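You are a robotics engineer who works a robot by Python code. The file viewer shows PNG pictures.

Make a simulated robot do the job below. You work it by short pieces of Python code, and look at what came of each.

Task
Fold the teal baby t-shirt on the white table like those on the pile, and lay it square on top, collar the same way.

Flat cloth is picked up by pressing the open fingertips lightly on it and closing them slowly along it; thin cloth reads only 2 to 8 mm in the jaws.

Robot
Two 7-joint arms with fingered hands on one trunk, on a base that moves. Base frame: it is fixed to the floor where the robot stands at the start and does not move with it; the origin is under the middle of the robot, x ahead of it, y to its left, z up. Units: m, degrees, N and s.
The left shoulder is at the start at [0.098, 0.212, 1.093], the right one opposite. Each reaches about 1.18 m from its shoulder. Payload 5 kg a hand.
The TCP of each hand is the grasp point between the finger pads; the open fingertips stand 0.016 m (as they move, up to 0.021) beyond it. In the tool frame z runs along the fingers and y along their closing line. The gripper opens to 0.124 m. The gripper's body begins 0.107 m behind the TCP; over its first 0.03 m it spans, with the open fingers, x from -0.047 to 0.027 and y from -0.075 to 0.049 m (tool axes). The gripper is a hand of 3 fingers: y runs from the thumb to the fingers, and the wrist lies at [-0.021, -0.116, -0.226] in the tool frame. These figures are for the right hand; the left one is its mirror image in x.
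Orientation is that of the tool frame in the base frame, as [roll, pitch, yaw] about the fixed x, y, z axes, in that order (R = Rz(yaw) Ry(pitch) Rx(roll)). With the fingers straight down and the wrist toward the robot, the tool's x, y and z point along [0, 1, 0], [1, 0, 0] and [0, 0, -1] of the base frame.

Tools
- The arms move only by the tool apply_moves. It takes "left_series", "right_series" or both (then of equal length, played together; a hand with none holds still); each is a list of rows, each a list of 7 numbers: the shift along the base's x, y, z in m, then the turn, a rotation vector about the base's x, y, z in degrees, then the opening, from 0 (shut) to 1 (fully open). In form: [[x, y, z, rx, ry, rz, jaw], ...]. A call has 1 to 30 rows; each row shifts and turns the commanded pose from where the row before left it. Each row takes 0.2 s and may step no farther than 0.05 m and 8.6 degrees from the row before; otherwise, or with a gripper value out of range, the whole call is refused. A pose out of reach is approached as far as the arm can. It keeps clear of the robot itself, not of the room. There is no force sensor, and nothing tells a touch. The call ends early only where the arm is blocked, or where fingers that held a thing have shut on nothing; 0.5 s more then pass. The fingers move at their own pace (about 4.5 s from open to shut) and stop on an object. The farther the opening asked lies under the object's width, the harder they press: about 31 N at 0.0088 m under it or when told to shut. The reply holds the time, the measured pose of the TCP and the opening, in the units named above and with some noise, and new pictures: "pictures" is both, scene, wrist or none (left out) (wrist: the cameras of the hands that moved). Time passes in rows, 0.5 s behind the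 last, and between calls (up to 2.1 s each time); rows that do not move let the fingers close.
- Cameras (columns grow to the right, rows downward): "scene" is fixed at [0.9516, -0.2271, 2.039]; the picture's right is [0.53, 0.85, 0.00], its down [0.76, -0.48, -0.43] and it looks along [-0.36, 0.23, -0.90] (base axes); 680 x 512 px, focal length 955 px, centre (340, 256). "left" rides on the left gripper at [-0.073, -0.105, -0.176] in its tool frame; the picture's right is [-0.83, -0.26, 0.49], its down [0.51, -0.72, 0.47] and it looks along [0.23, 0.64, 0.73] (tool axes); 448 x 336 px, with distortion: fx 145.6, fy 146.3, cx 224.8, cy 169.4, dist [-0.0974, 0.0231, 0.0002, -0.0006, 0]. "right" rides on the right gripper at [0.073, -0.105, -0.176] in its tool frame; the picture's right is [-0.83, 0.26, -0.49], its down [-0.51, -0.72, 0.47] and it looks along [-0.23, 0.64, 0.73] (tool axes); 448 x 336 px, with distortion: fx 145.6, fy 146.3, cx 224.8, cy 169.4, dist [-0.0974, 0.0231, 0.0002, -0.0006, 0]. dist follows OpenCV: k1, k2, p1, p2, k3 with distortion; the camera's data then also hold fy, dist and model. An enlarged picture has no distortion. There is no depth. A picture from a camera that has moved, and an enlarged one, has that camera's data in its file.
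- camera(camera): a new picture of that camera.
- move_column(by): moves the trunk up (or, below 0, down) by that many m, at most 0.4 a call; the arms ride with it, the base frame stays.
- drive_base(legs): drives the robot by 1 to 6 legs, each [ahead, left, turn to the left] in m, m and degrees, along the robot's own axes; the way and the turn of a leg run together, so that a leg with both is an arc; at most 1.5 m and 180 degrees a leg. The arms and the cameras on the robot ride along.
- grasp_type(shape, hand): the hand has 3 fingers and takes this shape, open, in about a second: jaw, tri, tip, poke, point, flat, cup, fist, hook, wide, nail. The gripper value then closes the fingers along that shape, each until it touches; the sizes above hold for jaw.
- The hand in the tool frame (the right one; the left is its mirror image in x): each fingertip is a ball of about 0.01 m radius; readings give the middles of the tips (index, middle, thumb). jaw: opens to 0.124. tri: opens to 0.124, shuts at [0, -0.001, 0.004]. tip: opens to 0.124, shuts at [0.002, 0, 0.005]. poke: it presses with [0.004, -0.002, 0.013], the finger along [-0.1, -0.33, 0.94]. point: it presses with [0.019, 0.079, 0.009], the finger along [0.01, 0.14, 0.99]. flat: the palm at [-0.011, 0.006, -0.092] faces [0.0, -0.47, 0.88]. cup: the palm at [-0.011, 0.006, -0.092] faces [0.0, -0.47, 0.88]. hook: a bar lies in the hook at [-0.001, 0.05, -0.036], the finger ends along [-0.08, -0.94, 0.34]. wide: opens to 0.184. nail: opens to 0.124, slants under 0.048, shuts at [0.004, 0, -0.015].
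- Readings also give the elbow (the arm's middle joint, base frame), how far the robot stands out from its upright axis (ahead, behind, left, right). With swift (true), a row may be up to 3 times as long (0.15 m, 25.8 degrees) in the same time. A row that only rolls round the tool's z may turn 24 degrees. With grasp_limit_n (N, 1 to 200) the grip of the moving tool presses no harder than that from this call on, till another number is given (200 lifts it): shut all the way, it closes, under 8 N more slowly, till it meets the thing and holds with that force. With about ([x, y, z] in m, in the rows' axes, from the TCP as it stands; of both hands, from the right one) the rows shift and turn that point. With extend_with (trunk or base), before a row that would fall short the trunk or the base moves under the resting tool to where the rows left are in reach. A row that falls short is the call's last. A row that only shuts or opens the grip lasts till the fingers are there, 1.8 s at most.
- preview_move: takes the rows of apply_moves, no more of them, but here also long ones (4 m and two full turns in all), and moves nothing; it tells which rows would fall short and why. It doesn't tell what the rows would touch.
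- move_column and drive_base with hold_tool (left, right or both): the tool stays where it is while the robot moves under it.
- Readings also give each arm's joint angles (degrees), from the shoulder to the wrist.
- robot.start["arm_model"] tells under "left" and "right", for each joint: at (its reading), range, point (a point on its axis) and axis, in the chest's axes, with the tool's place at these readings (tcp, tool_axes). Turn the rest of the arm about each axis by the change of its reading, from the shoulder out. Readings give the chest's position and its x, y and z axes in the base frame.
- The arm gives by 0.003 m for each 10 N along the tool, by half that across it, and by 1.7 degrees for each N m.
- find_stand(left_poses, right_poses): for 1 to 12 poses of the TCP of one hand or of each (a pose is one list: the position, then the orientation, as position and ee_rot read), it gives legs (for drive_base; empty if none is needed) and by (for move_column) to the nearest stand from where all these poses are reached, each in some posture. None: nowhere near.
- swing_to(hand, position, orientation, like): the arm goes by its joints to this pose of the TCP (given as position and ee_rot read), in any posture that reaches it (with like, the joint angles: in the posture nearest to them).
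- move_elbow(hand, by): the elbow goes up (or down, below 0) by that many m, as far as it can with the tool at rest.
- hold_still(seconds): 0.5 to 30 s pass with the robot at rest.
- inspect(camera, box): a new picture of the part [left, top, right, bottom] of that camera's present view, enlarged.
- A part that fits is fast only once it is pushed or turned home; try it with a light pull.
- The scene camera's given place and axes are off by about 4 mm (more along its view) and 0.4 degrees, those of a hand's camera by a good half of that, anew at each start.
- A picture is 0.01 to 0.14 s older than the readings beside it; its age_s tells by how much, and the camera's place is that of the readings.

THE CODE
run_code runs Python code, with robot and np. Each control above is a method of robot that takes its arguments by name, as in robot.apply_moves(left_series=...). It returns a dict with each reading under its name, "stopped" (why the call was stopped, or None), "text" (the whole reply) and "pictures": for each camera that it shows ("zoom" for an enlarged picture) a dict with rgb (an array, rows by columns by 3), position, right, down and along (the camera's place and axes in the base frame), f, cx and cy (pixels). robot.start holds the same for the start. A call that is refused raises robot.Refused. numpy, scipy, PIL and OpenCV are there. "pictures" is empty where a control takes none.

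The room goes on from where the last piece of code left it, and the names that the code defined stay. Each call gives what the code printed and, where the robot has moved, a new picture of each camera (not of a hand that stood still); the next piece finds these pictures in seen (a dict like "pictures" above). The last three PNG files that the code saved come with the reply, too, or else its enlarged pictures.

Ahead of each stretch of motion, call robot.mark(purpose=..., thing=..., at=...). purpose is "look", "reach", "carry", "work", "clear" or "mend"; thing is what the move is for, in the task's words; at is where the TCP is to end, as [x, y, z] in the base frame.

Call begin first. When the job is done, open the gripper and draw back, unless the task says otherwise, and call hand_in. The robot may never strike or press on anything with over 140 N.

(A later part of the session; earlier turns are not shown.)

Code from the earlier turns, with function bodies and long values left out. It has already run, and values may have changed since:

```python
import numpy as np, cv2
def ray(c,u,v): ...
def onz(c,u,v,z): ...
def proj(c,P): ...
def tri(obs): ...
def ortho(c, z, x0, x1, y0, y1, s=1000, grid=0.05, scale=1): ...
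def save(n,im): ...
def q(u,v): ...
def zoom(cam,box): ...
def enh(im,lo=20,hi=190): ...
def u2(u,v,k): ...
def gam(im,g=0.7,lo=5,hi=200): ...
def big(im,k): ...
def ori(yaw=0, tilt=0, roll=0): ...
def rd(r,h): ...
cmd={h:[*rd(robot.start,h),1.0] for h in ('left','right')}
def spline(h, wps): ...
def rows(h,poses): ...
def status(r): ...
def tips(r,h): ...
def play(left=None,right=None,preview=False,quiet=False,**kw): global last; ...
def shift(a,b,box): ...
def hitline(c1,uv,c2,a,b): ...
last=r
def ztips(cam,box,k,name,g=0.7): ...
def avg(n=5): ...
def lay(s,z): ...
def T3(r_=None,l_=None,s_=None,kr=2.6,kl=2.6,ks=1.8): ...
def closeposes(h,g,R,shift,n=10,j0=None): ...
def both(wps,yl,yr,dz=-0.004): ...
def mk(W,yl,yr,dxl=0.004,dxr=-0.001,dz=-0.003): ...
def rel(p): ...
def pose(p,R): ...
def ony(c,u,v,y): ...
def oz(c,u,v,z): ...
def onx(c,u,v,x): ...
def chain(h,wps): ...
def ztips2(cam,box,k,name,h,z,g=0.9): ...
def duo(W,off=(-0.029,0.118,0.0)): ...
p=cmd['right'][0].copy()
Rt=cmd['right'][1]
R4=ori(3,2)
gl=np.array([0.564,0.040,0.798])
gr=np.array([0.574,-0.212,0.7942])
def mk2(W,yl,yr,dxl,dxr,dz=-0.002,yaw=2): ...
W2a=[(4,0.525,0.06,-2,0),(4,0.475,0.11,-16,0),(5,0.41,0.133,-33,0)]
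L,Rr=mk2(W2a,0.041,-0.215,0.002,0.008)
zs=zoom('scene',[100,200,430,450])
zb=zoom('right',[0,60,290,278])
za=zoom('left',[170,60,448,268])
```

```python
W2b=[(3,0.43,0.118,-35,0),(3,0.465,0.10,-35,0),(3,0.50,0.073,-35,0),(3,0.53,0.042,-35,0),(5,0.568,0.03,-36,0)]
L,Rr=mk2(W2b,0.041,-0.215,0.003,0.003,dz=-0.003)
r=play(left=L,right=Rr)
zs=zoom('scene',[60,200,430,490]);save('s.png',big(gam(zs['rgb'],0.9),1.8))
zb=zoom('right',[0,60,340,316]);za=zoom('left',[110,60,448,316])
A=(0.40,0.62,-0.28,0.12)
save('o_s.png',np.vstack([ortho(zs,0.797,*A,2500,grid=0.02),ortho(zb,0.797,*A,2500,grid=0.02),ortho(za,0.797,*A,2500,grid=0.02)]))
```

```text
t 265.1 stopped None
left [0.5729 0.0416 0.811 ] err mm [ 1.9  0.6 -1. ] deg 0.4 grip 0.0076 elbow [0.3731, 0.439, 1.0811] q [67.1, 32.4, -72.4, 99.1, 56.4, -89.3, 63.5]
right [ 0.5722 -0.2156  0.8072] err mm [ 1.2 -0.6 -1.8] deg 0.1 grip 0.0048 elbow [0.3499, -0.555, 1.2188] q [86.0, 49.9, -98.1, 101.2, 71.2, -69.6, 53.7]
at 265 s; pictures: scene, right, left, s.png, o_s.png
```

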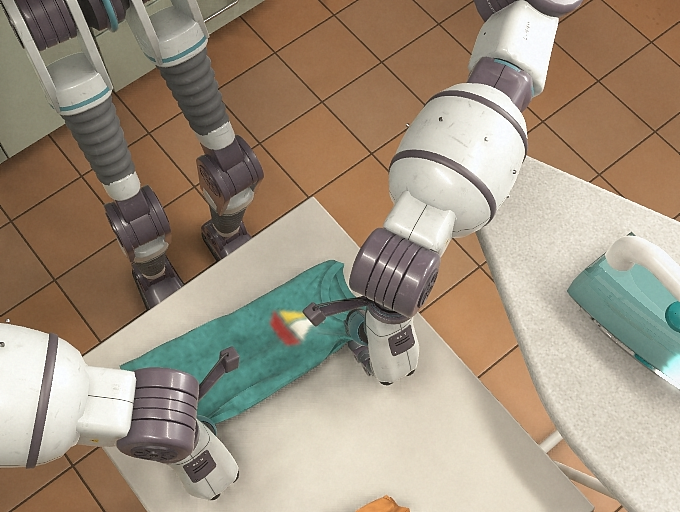

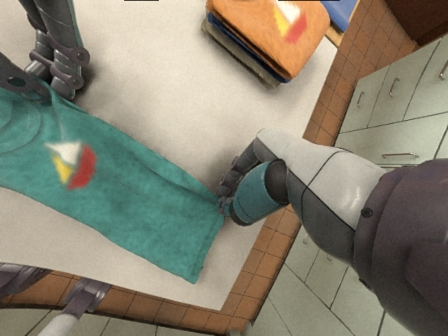

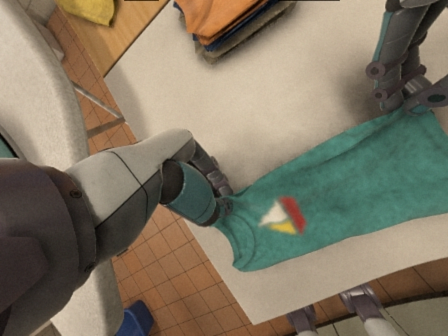

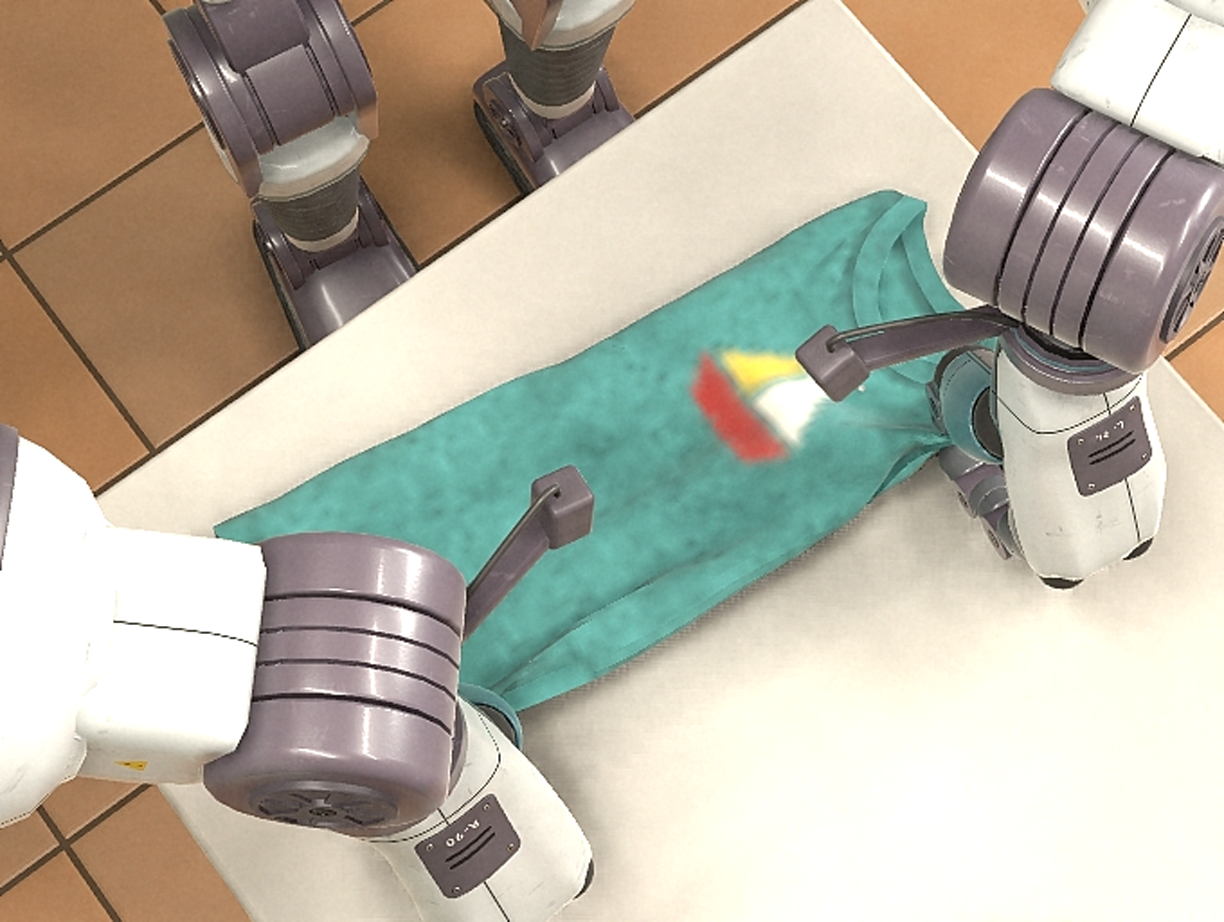

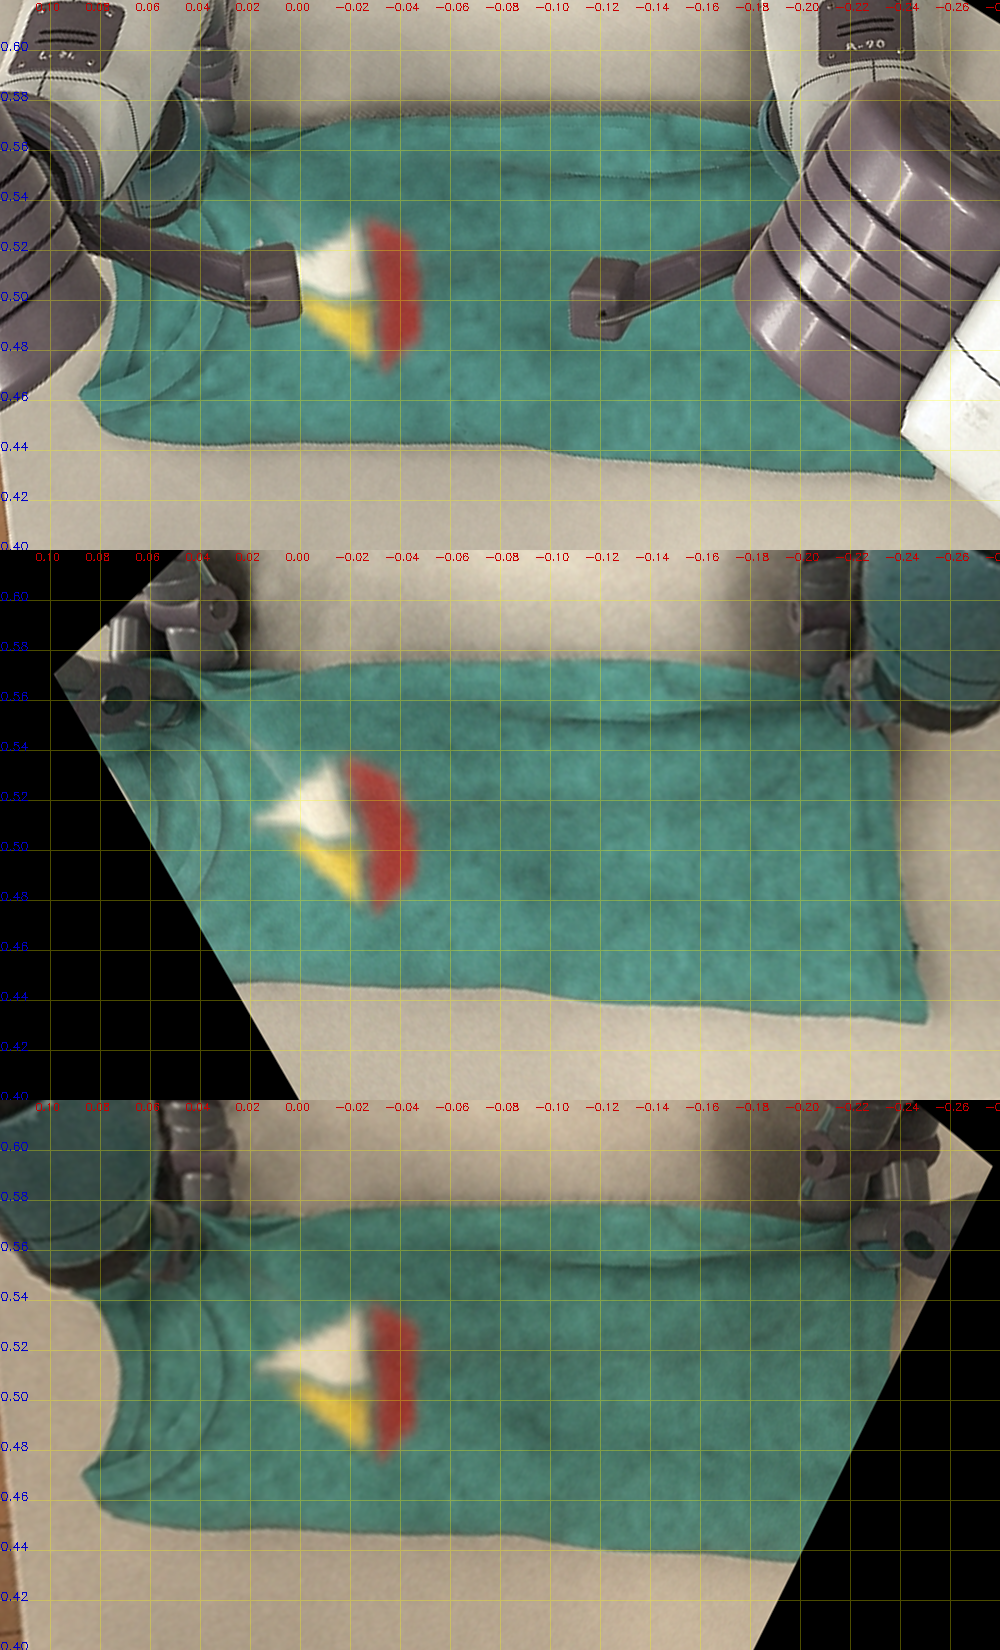

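```python
pl,pr=cmd['left'][0].copy(),cmd['right'][0].copy();Rt=ori(2,-36)
robot.mark(purpose='clear',thing='teal baby t-shirt: let go of the second fold',at=(pr+[0.035,0,0.085]).tolist())
def rel(p,e): return [(5,p+[0.003+e,0,0.005],Rt,0.2),(2,p+[0.015+e,0,0.012],Rt,0.26),(2,p+[0.03+e,0,0.035],ori(2,-31),0.32),(3,p+[0.035,0,0.085],ori(2,-15),0.38)]
r=play(left=spline('left',rel(pl,0.003)),right=spline('right',rel(pr,0.003)))
zs=zoom('scene',[60,200,430,490]);save('s.png',big(gam(zs['rgb'],0.9),1.8))
zb=zoom('right',[0,100,315,336]);za=zoom('left',[133,100,448,336]);save('l.png',big(gam(za['rgb'],0.8),2.6))
A=(0.40,0.62,-0.28,0.12)
save('o_s.png',np.vstack([ortho(zs,0.797,*A,2500,grid=0.02),ortho(zb,0.797,*A,2500,grid=0.02),ortho(za,0.797,*A,2500,grid=0.02)]))
s=robot.camera(camera='scene')['pictures']['scene']
print('foot fronts',onz(s,182,283,0.02).round(3),onz(s,250,236,0.02).round(3),'knee',onz(s,160,225,0.45).round(3))
```

```text
t 268.2 stopped None
left [0.608  0.0416 0.8954] err mm [ 2.   0.6 -1.6] deg 0.0 grip 0.0456 elbow [0.377, 0.4668, 1.116] q [71.3, 36.2, -73.2, 112.5, 41.8, -88.9, 71.9]
right [ 0.6084 -0.2147  0.8924] err mm [ 2.4  0.3 -1.6] deg 0.2 grip 0.0448 elbow [0.315, -0.5931, 1.2532] q [89.6, 56.9, -95.7, 115.2, 52.7, -66.1, 65.4]
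foot fronts [-0.002 -0.056  0.02 ] [-0.023  0.137  0.02 ] knee [ 0.074 -0.071  0.45 ]
at 268 s; pictures: scene, right, left, s.png, l.png, o_s.png
```

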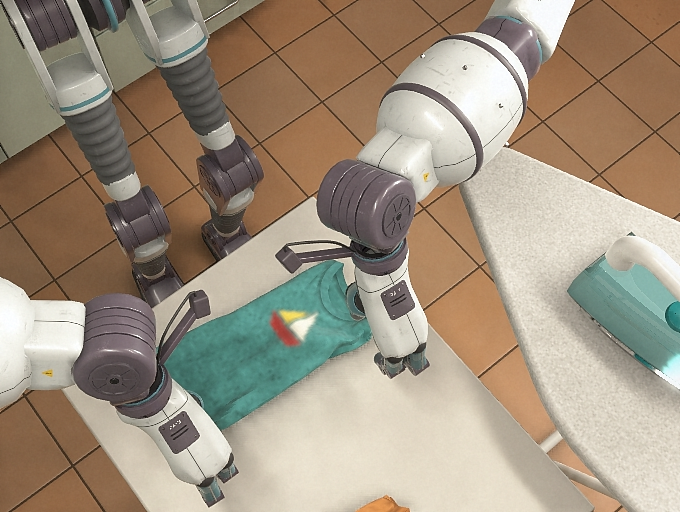

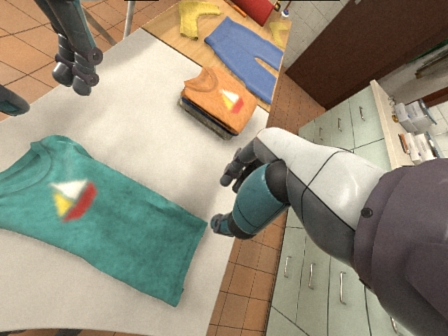

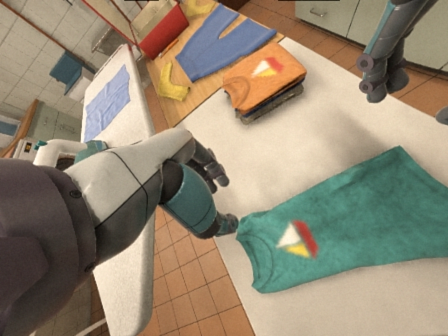

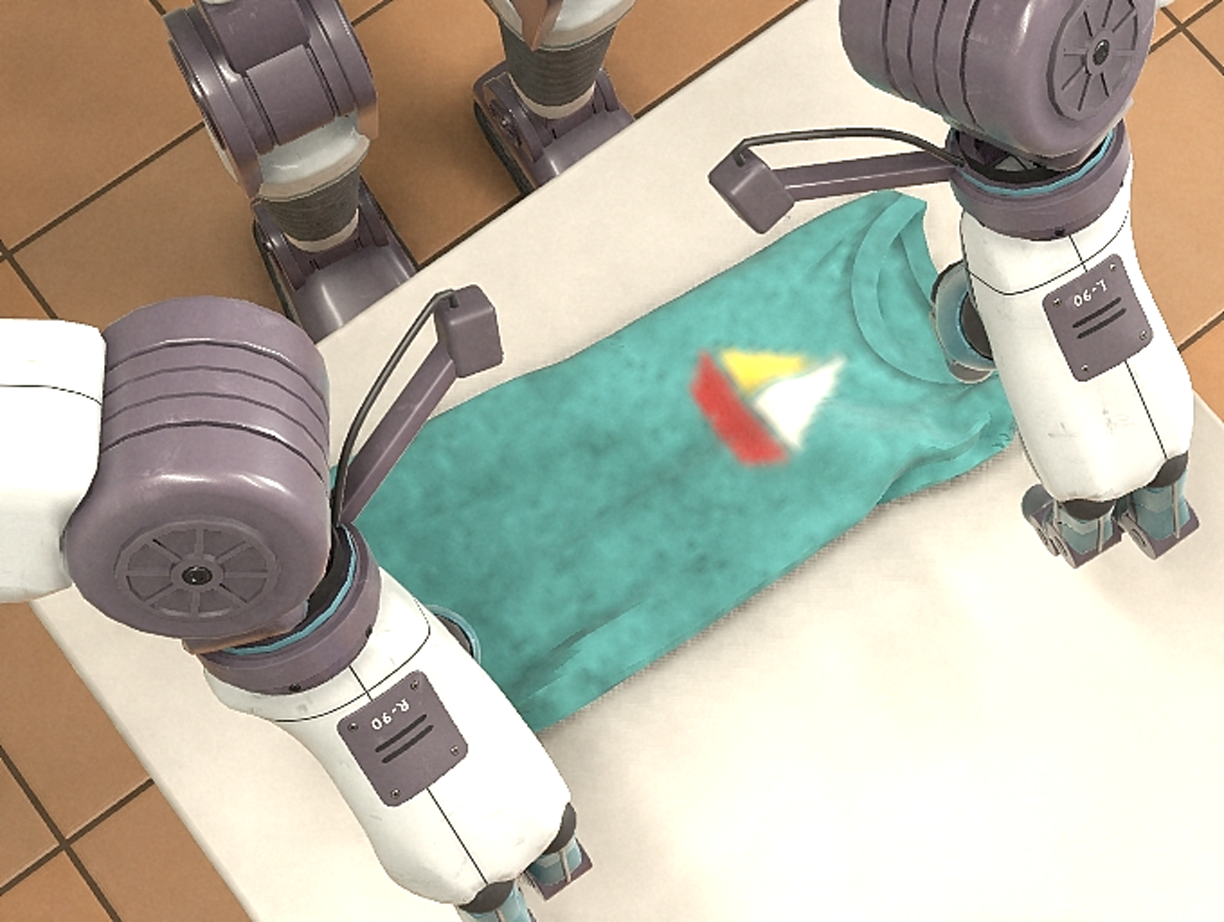

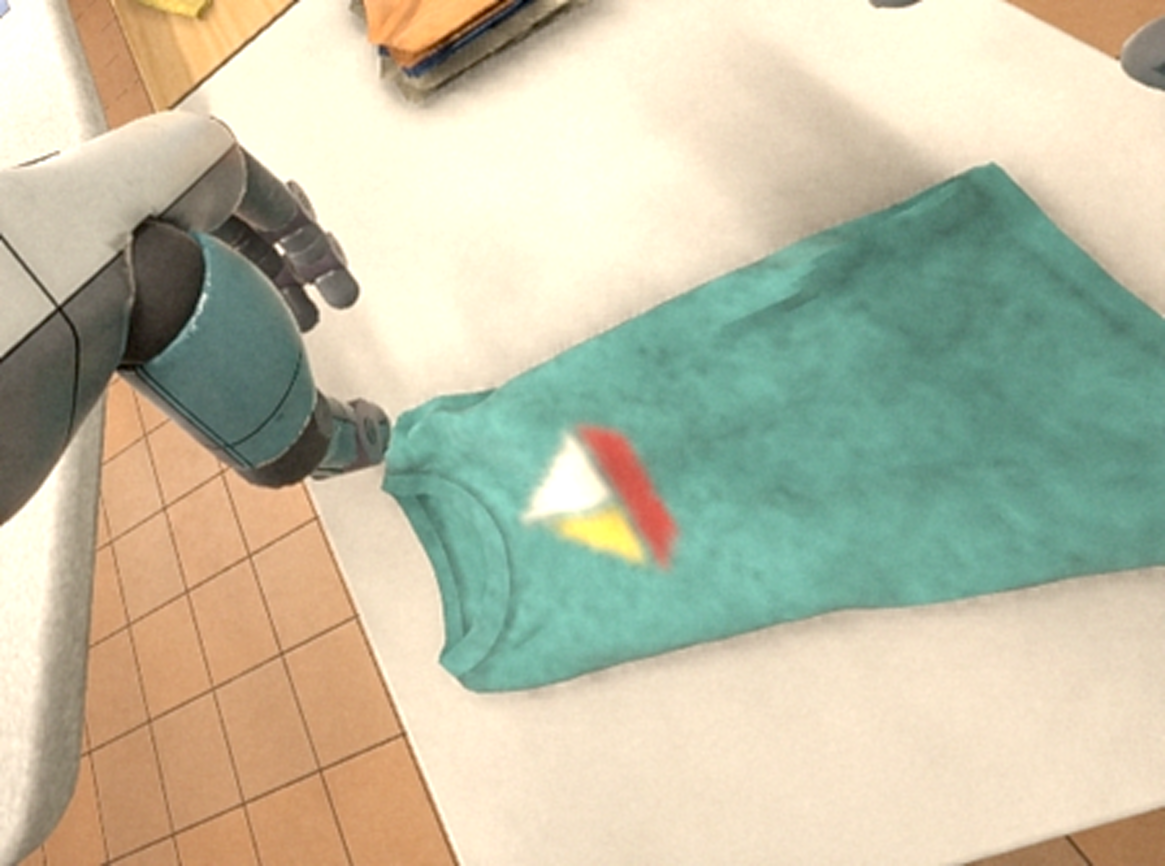

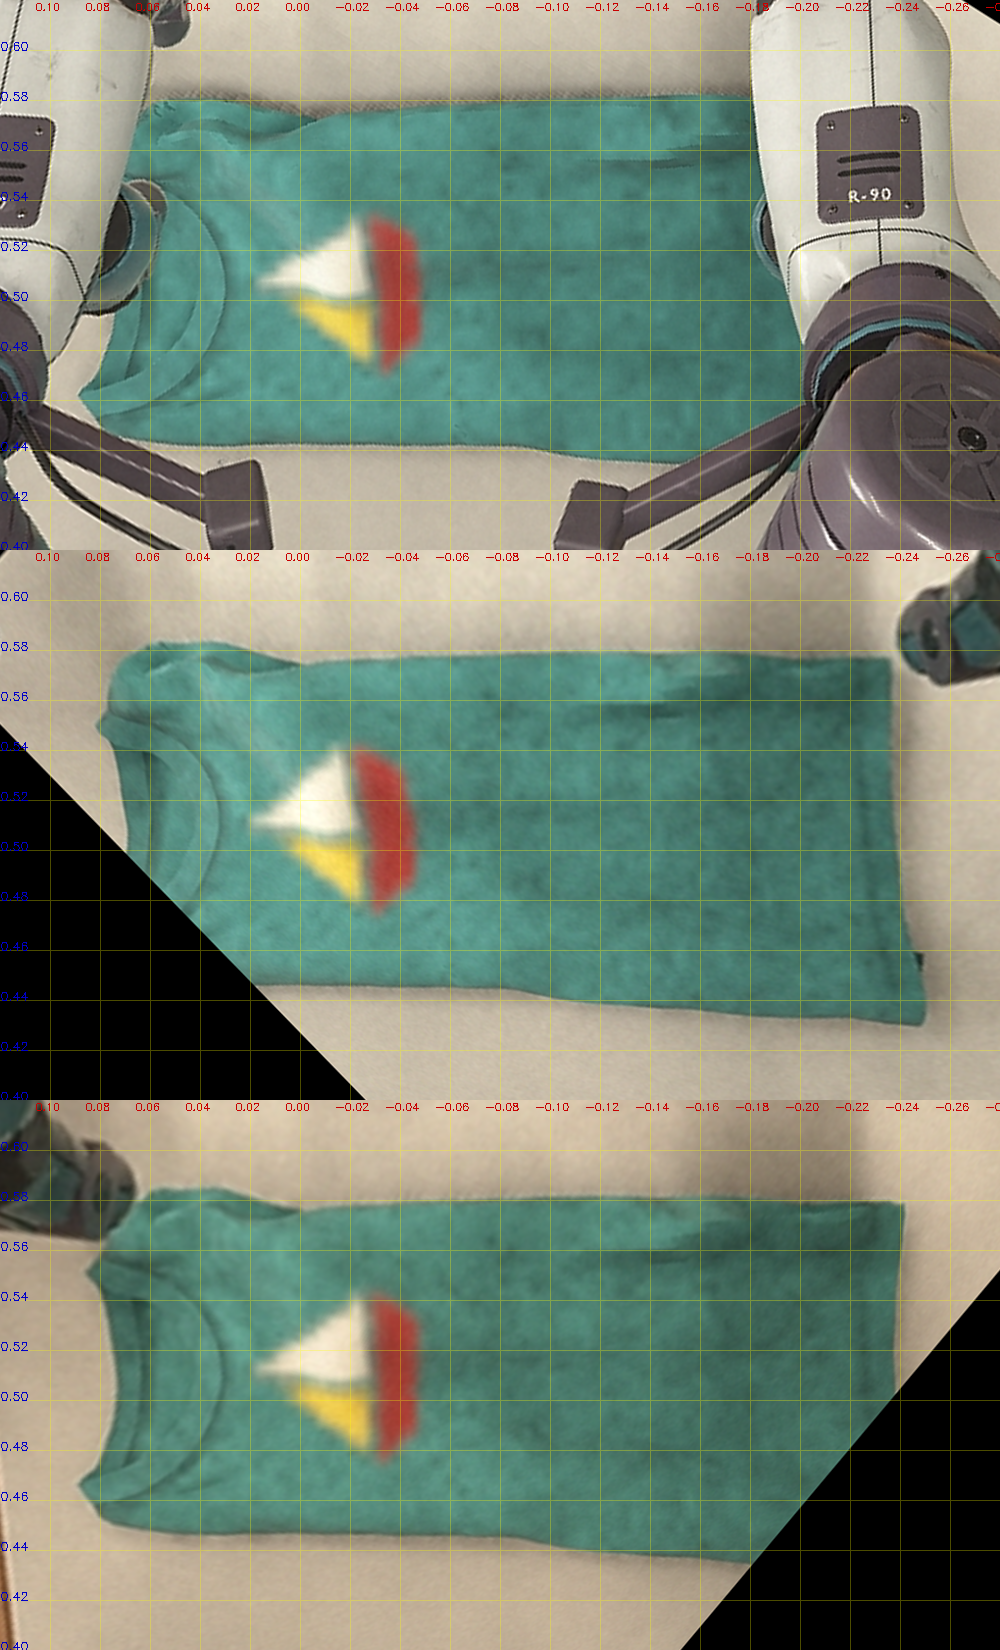

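```python
def boxpts(a,b,n=6):
    g=np.stack(np.meshgrid(*[np.linspace(a[i],b[i],max(2,int((b[i]-a[i])/0.008))) for i in range(3)],indexing='ij'),-1).reshape(-1,3);return g
def sph(c,r,n=300):
    v=np.random.RandomState(0).randn(n,3);return np.array(c)+r*v/np.linalg.norm(v,axis=1)[:,None]
HP=np.vstack([boxpts((-0.03,-0.055,-0.06),(0.024,0.065,0.015)),boxpts((-0.037,-0.083,-0.107),(0.031,0.07,-0.06)),boxpts((-0.047,-0.075,-0.137),(0.027,0.049,-0.107)),sph((-0.015,-0.04,-0.15),0.045),sph((-0.02,-0.08,-0.185),0.047),sph((-0.021,-0.116,-0.226),0.065,600),sph((0.073,-0.105,-0.176),0.02,80),sph((0.035,-0.1,-0.185),0.012,40)])
from scipy.spatial import cKDTree
def gap(pl,pr):
    A_=pl[1].apply(HP*[-1,1,1])+pl[0];B_=pr[1].apply(HP)+pr[0]
    return cKDTree(A_).query(B_)[0].min()
Rl=ori(-90,2,3);Rrr=ori(90,2,3)
gl=np.array([0.465,-0.085,0.8025]);gr=np.array([0.554,-0.083,0.7985])
L=spline('left',[(7,(0.51,0.015,0.885),ori(-46,-6,1),0.40),(7,gl+[-0.006,0.012,0.05],Rl,0.40),(3,gl+[0,0,0.012],Rl,0.40),(3,gl,Rl,0.40)])
Rr=spline('right',[(7,(0.585,-0.17,0.885),ori(46,-6,1),0.40),(7,gr+[0.006,-0.012,0.05],Rrr,0.40),(3,gr+[0,0,0.012],Rrr,0.40),(3,gr,Rrr,0.40)])
print([round(gap(a,b),3) for a,b in zip(L,Rr)])
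print('with tilt',gap((gl,ori(-90,-35,3)),(gr,ori(90,35,3))))
r=play(left=L,right=Rr,preview=True)
```

```text
[np.float64(0.076), np.float64(0.086), np.float64(0.1), np.float64(0.107), np.float64(0.09), np.float64(0.08), np.float64(0.072), np.float64(0.055), np.float64(0.036), np.float64(0.026), np.float64(0.026), np.float64(0.03), np.float64(0.034), np.float64(0.034), np.float64(0.027), np.float64(0.021), np.float64(0.019), np.float64(0.019), np.float64(0.019), np.float64(0.019)]
with tilt 0.018112367974908995
left rows 20 max step 0.019 8.5
right rows 20 max step 0.016 8.4
every row is in reach
left fingertips at the last pose, as now bent (base frame): [[0.458, -0.118, 0.797], [0.483, -0.118, 0.798], [0.467, -0.051, 0.796]]
right fingertips at the last pose, as now bent (base frame): [[0.546, -0.05, 0.793], [0.571, -0.05, 0.792], [0.555, -0.117, 0.792]]
at 268 s; pictures: scene
```

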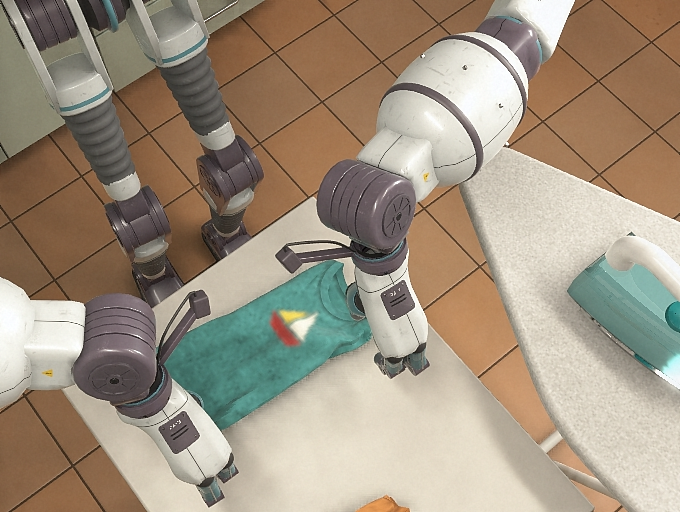

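```python
robot.mark(purpose='reach',thing='teal baby t-shirt: both ends of the half-fold line',at=gr.tolist())
r=play(left=L[:16],right=Rr[:16])
zb=ztips2('right',[60,60,360,300],2.6,'r.png','right',0.79)
za=ztips2('left',[100,60,400,300],2.6,'l.png','left',0.793)
zs=zoom('scene',[130,230,390,440]);save('s.png',big(gam(zs['rgb'],0.9),1.8))
```

```text
t 272.5 stopped None
left [ 0.4646 -0.0828  0.8244] err mm [ 1.2  0.4 -1. ] deg 0.2 grip 0.0482 elbow [0.381, 0.4681, 1.1229] q [74.0, 36.5, -92.1, 115.5, 61.9, -43.6, -11.7]
right [ 0.5568 -0.0853  0.8191] err mm [ 1.8 -0.4 -2.2] deg 0.1 grip 0.0478 elbow [0.3581, -0.545, 1.2101] q [85.2, 48.2, -100.2, 103.2, 102.5, -39.7, -48.9]
at 273 s; pictures: scene, right, left, r.png, l.png, s.png
```

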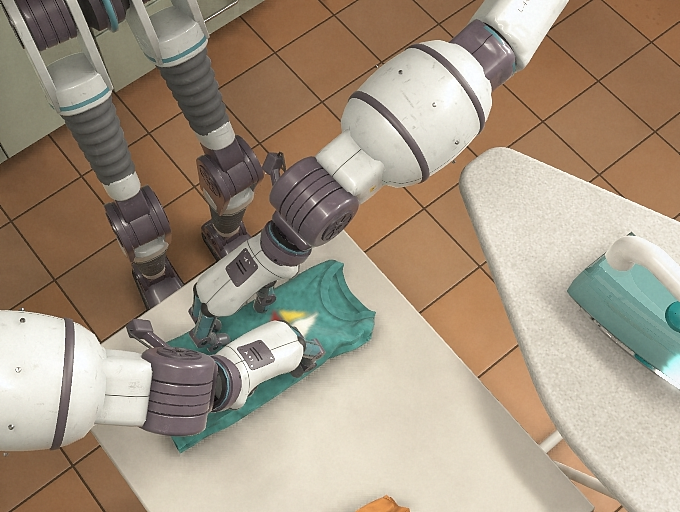

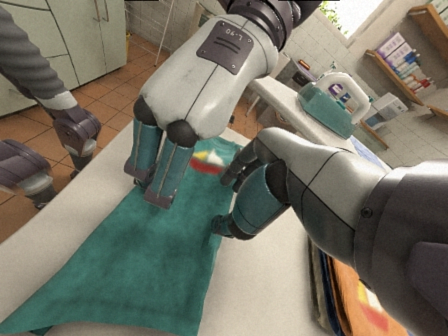

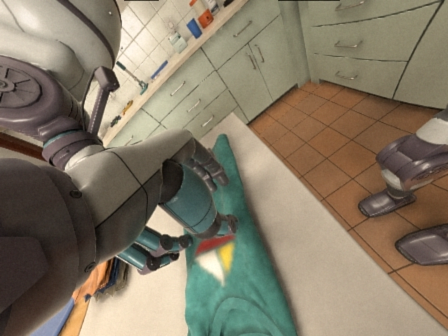

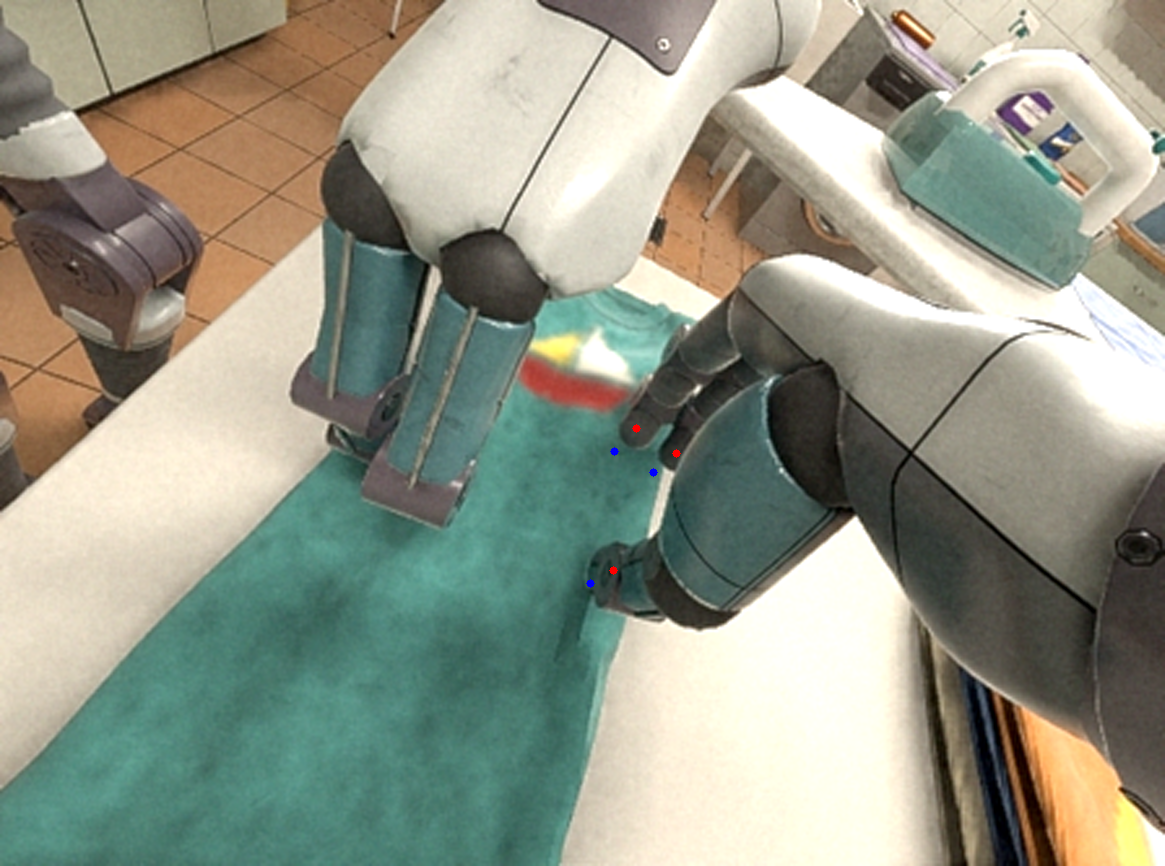

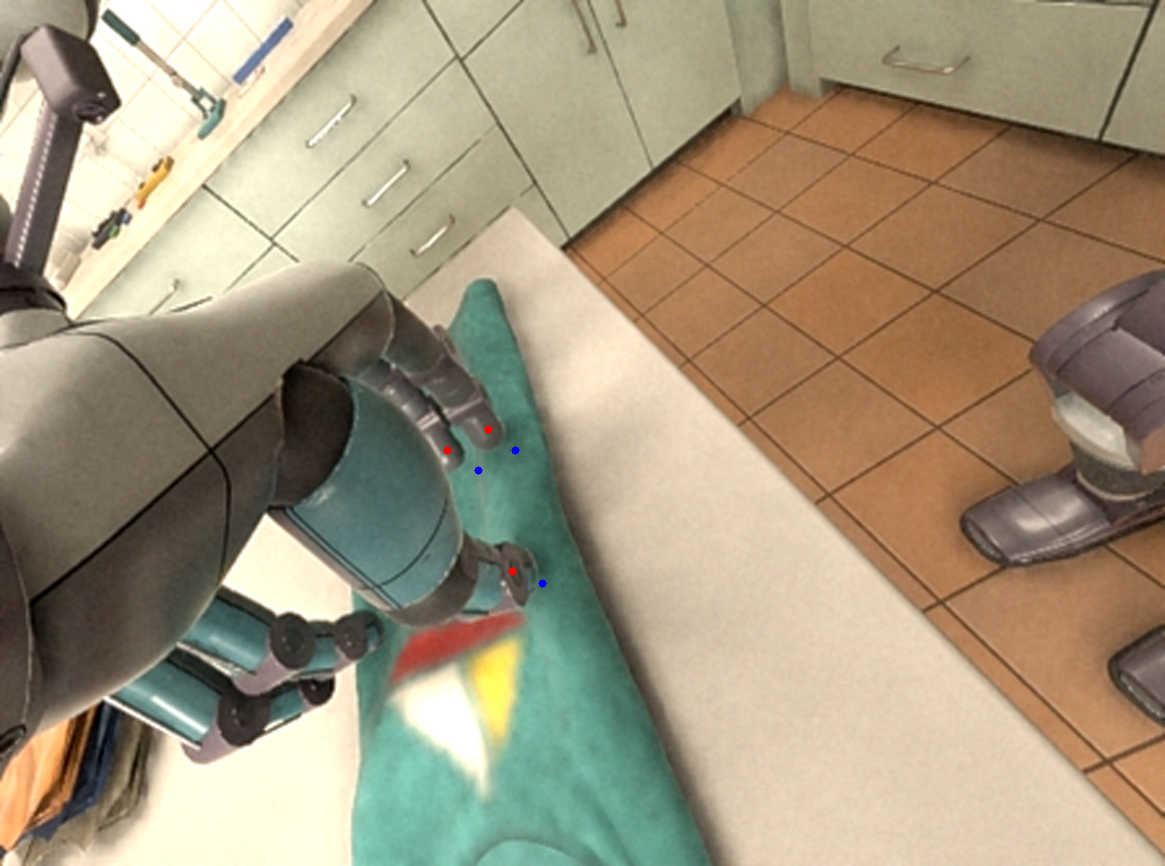

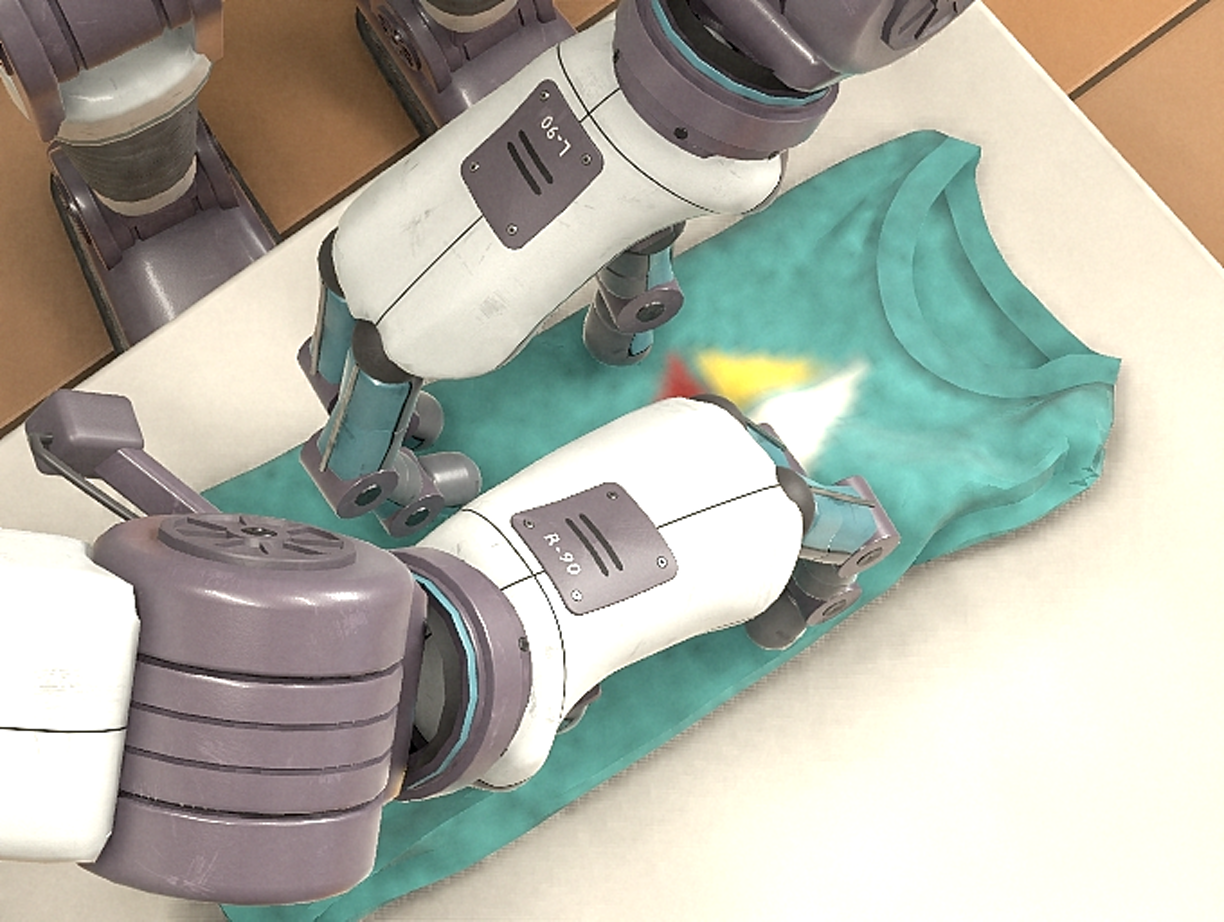

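```python
gl=np.array([0.4625,-0.085,0.8022]);gr=np.array([0.5505,-0.083,0.7985])
r=play(left=spline('left',[(2,gl+[0,0,0.008],Rl,0.40),(2,gl,Rl,0.40)]),right=spline('right',[(2,gr+[0,0,0.008],Rrr,0.40),(2,gr,Rrr,0.40)]))
print(tips(last,'left'),tips(last,'right'))
print(last['left_fingertips'],last['right_fingertips'])
zb=ztips2('right',[100,110,300,260],2.6,'r.png','right',0.79)
za=ztips2('left',[130,130,330,280],2.6,'l.png','left',0.793)
```

```text
t 273.8 stopped None
left [ 0.4638 -0.0843  0.8022] err mm [1.3 0.7 0. ] deg 0.2 grip 0.0488 elbow [0.3781, 0.4628, 1.1121] q [72.5, 35.8, -92.8, 113.5, 60.9, -42.3, -12.6]
right [ 0.5524 -0.0828  0.7983] err mm [ 1.9  0.2 -0.2] deg 0.1 grip 0.0484 elbow [0.359, -0.5401, 1.201] q [84.0, 47.4, -101.3, 102.1, 102.2, -38.1, -49.9]
[[ 0.4551 -0.1187  0.7973]
 [ 0.4798 -0.1202  0.7987]
 [ 0.4653 -0.0496  0.7971]] [[ 0.5436 -0.0487  0.7951]
 [ 0.5685 -0.0491  0.794 ]
 [ 0.5534 -0.118   0.7933]]
[[-0.0088, 0.0343, 0.0056], [0.0159, 0.0357, 0.0056], [0.0011, -0.0349, 0.004]] [[0.0087, 0.0339, 0.0048], [-0.0162, 0.0336, 0.0046], [-0.0013, -0.0353, 0.0038]]
at 274 s; pictures: scene, right, left, r.png, l.png
```

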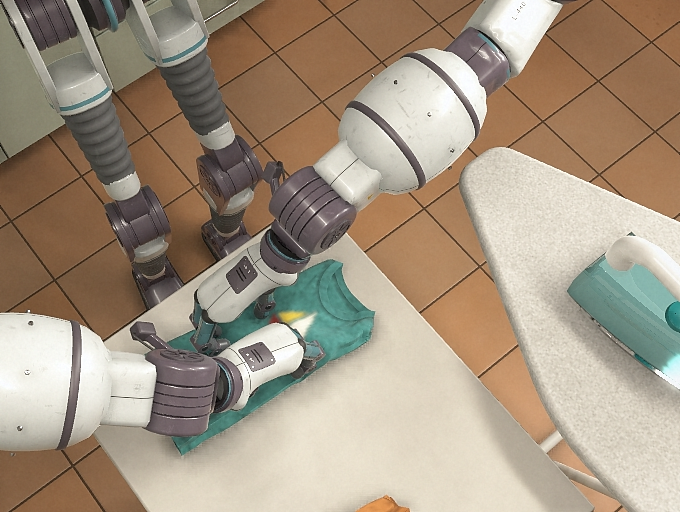

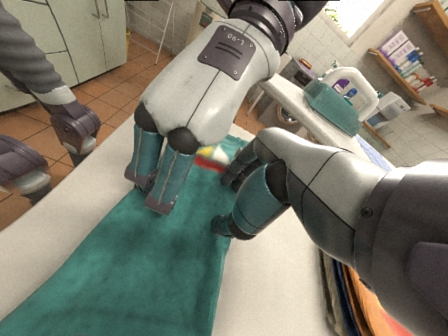

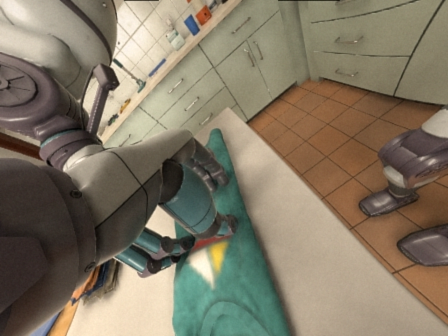

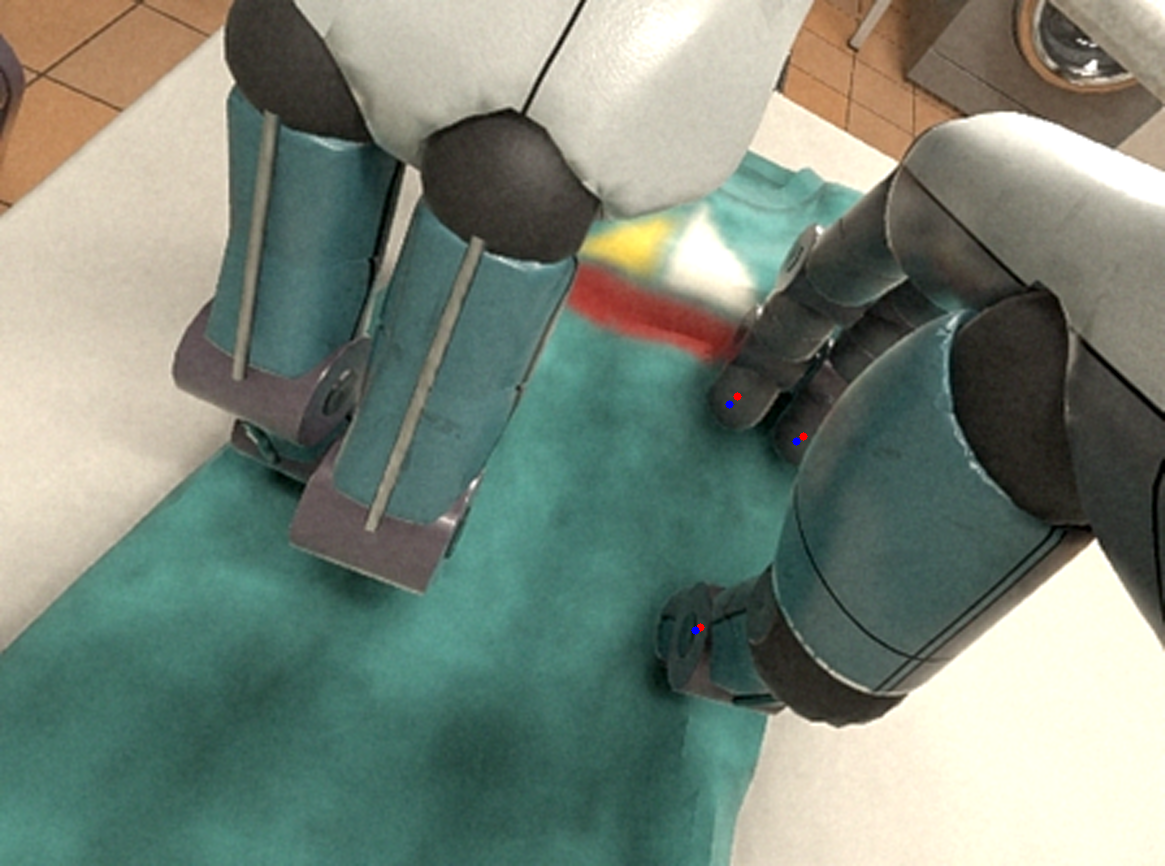

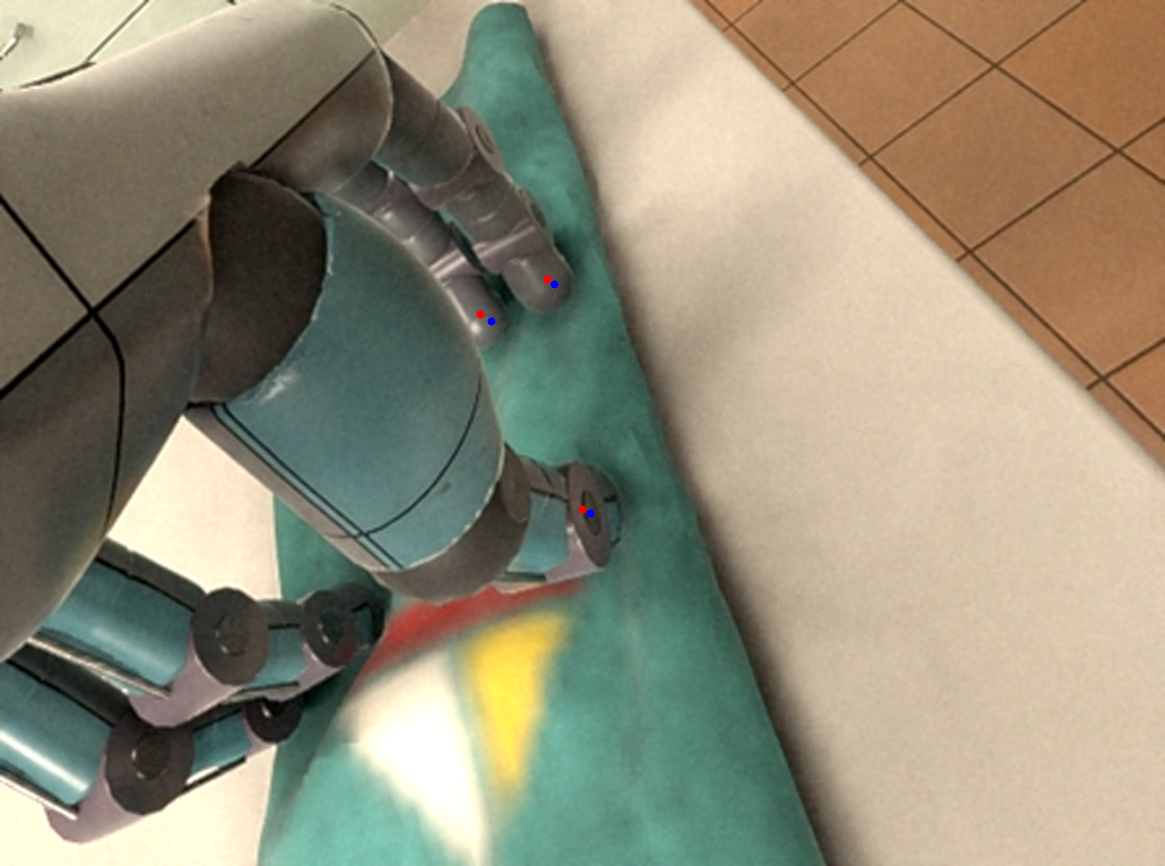

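```python
robot.mark(purpose='work',thing='teal baby t-shirt: pinch the half-fold line with both hands',at=(gr+[0,0.016,0]).tolist())
gl2=gl-[0,0,0.0022];gr2=gr-[0,0,0.0016]
L=[(gl2,Rl,0.40)]+closeposes('left',gl2,Rl,-0.016,n=12);Rr=[(gr2,Rrr,0.40)]+closeposes('right',gr2,Rrr,0.016,n=12)
r=play(left=L,right=Rr,grasp_limit_n=10)
print(last['left_fingertips'],last['right_fingertips'])
zb=zoom('right',[60,110,300,300]);save('r.png',big(gam(zb['rgb'],0.8),2.6))
za=zoom('left',[130,130,330,280]);save('l.png',big(gam(za['rgb'],0.8),2.6))
zs=zoom('scene',[130,230,390,440]);save('s.png',big(gam(zs['rgb'],0.9),1.8))
```

```text
t 277.5 stopped None
left [ 0.464  -0.0694  0.8004] err mm [ 1.5 -0.4  0.4] deg 0.2 grip 0.0124 elbow [0.37, 0.4751, 1.1149] q [72.4, 37.6, -92.9, 114.0, 62.0, -41.4, -14.3]
right [ 0.5525 -0.0676  0.7967] err mm [ 2.  -0.6 -0.2] deg 0.1 grip 0.014 elbow [0.366, -0.5311, 1.1968] q [83.9, 45.9, -101.2, 101.9, 100.9, -37.7, -47.9]
[[-0.0097, 0.0143, 0.0036], [0.0153, 0.0126, 0.0041], [-0.0007, -0.0094, 0.0011]] [[0.0083, 0.0132, 0.0044], [-0.0149, 0.0134, 0.0019], [0.0004, -0.0103, 0.0025]]
at 278 s; pictures: scene, right, left, r.png, l.png, s.png
```

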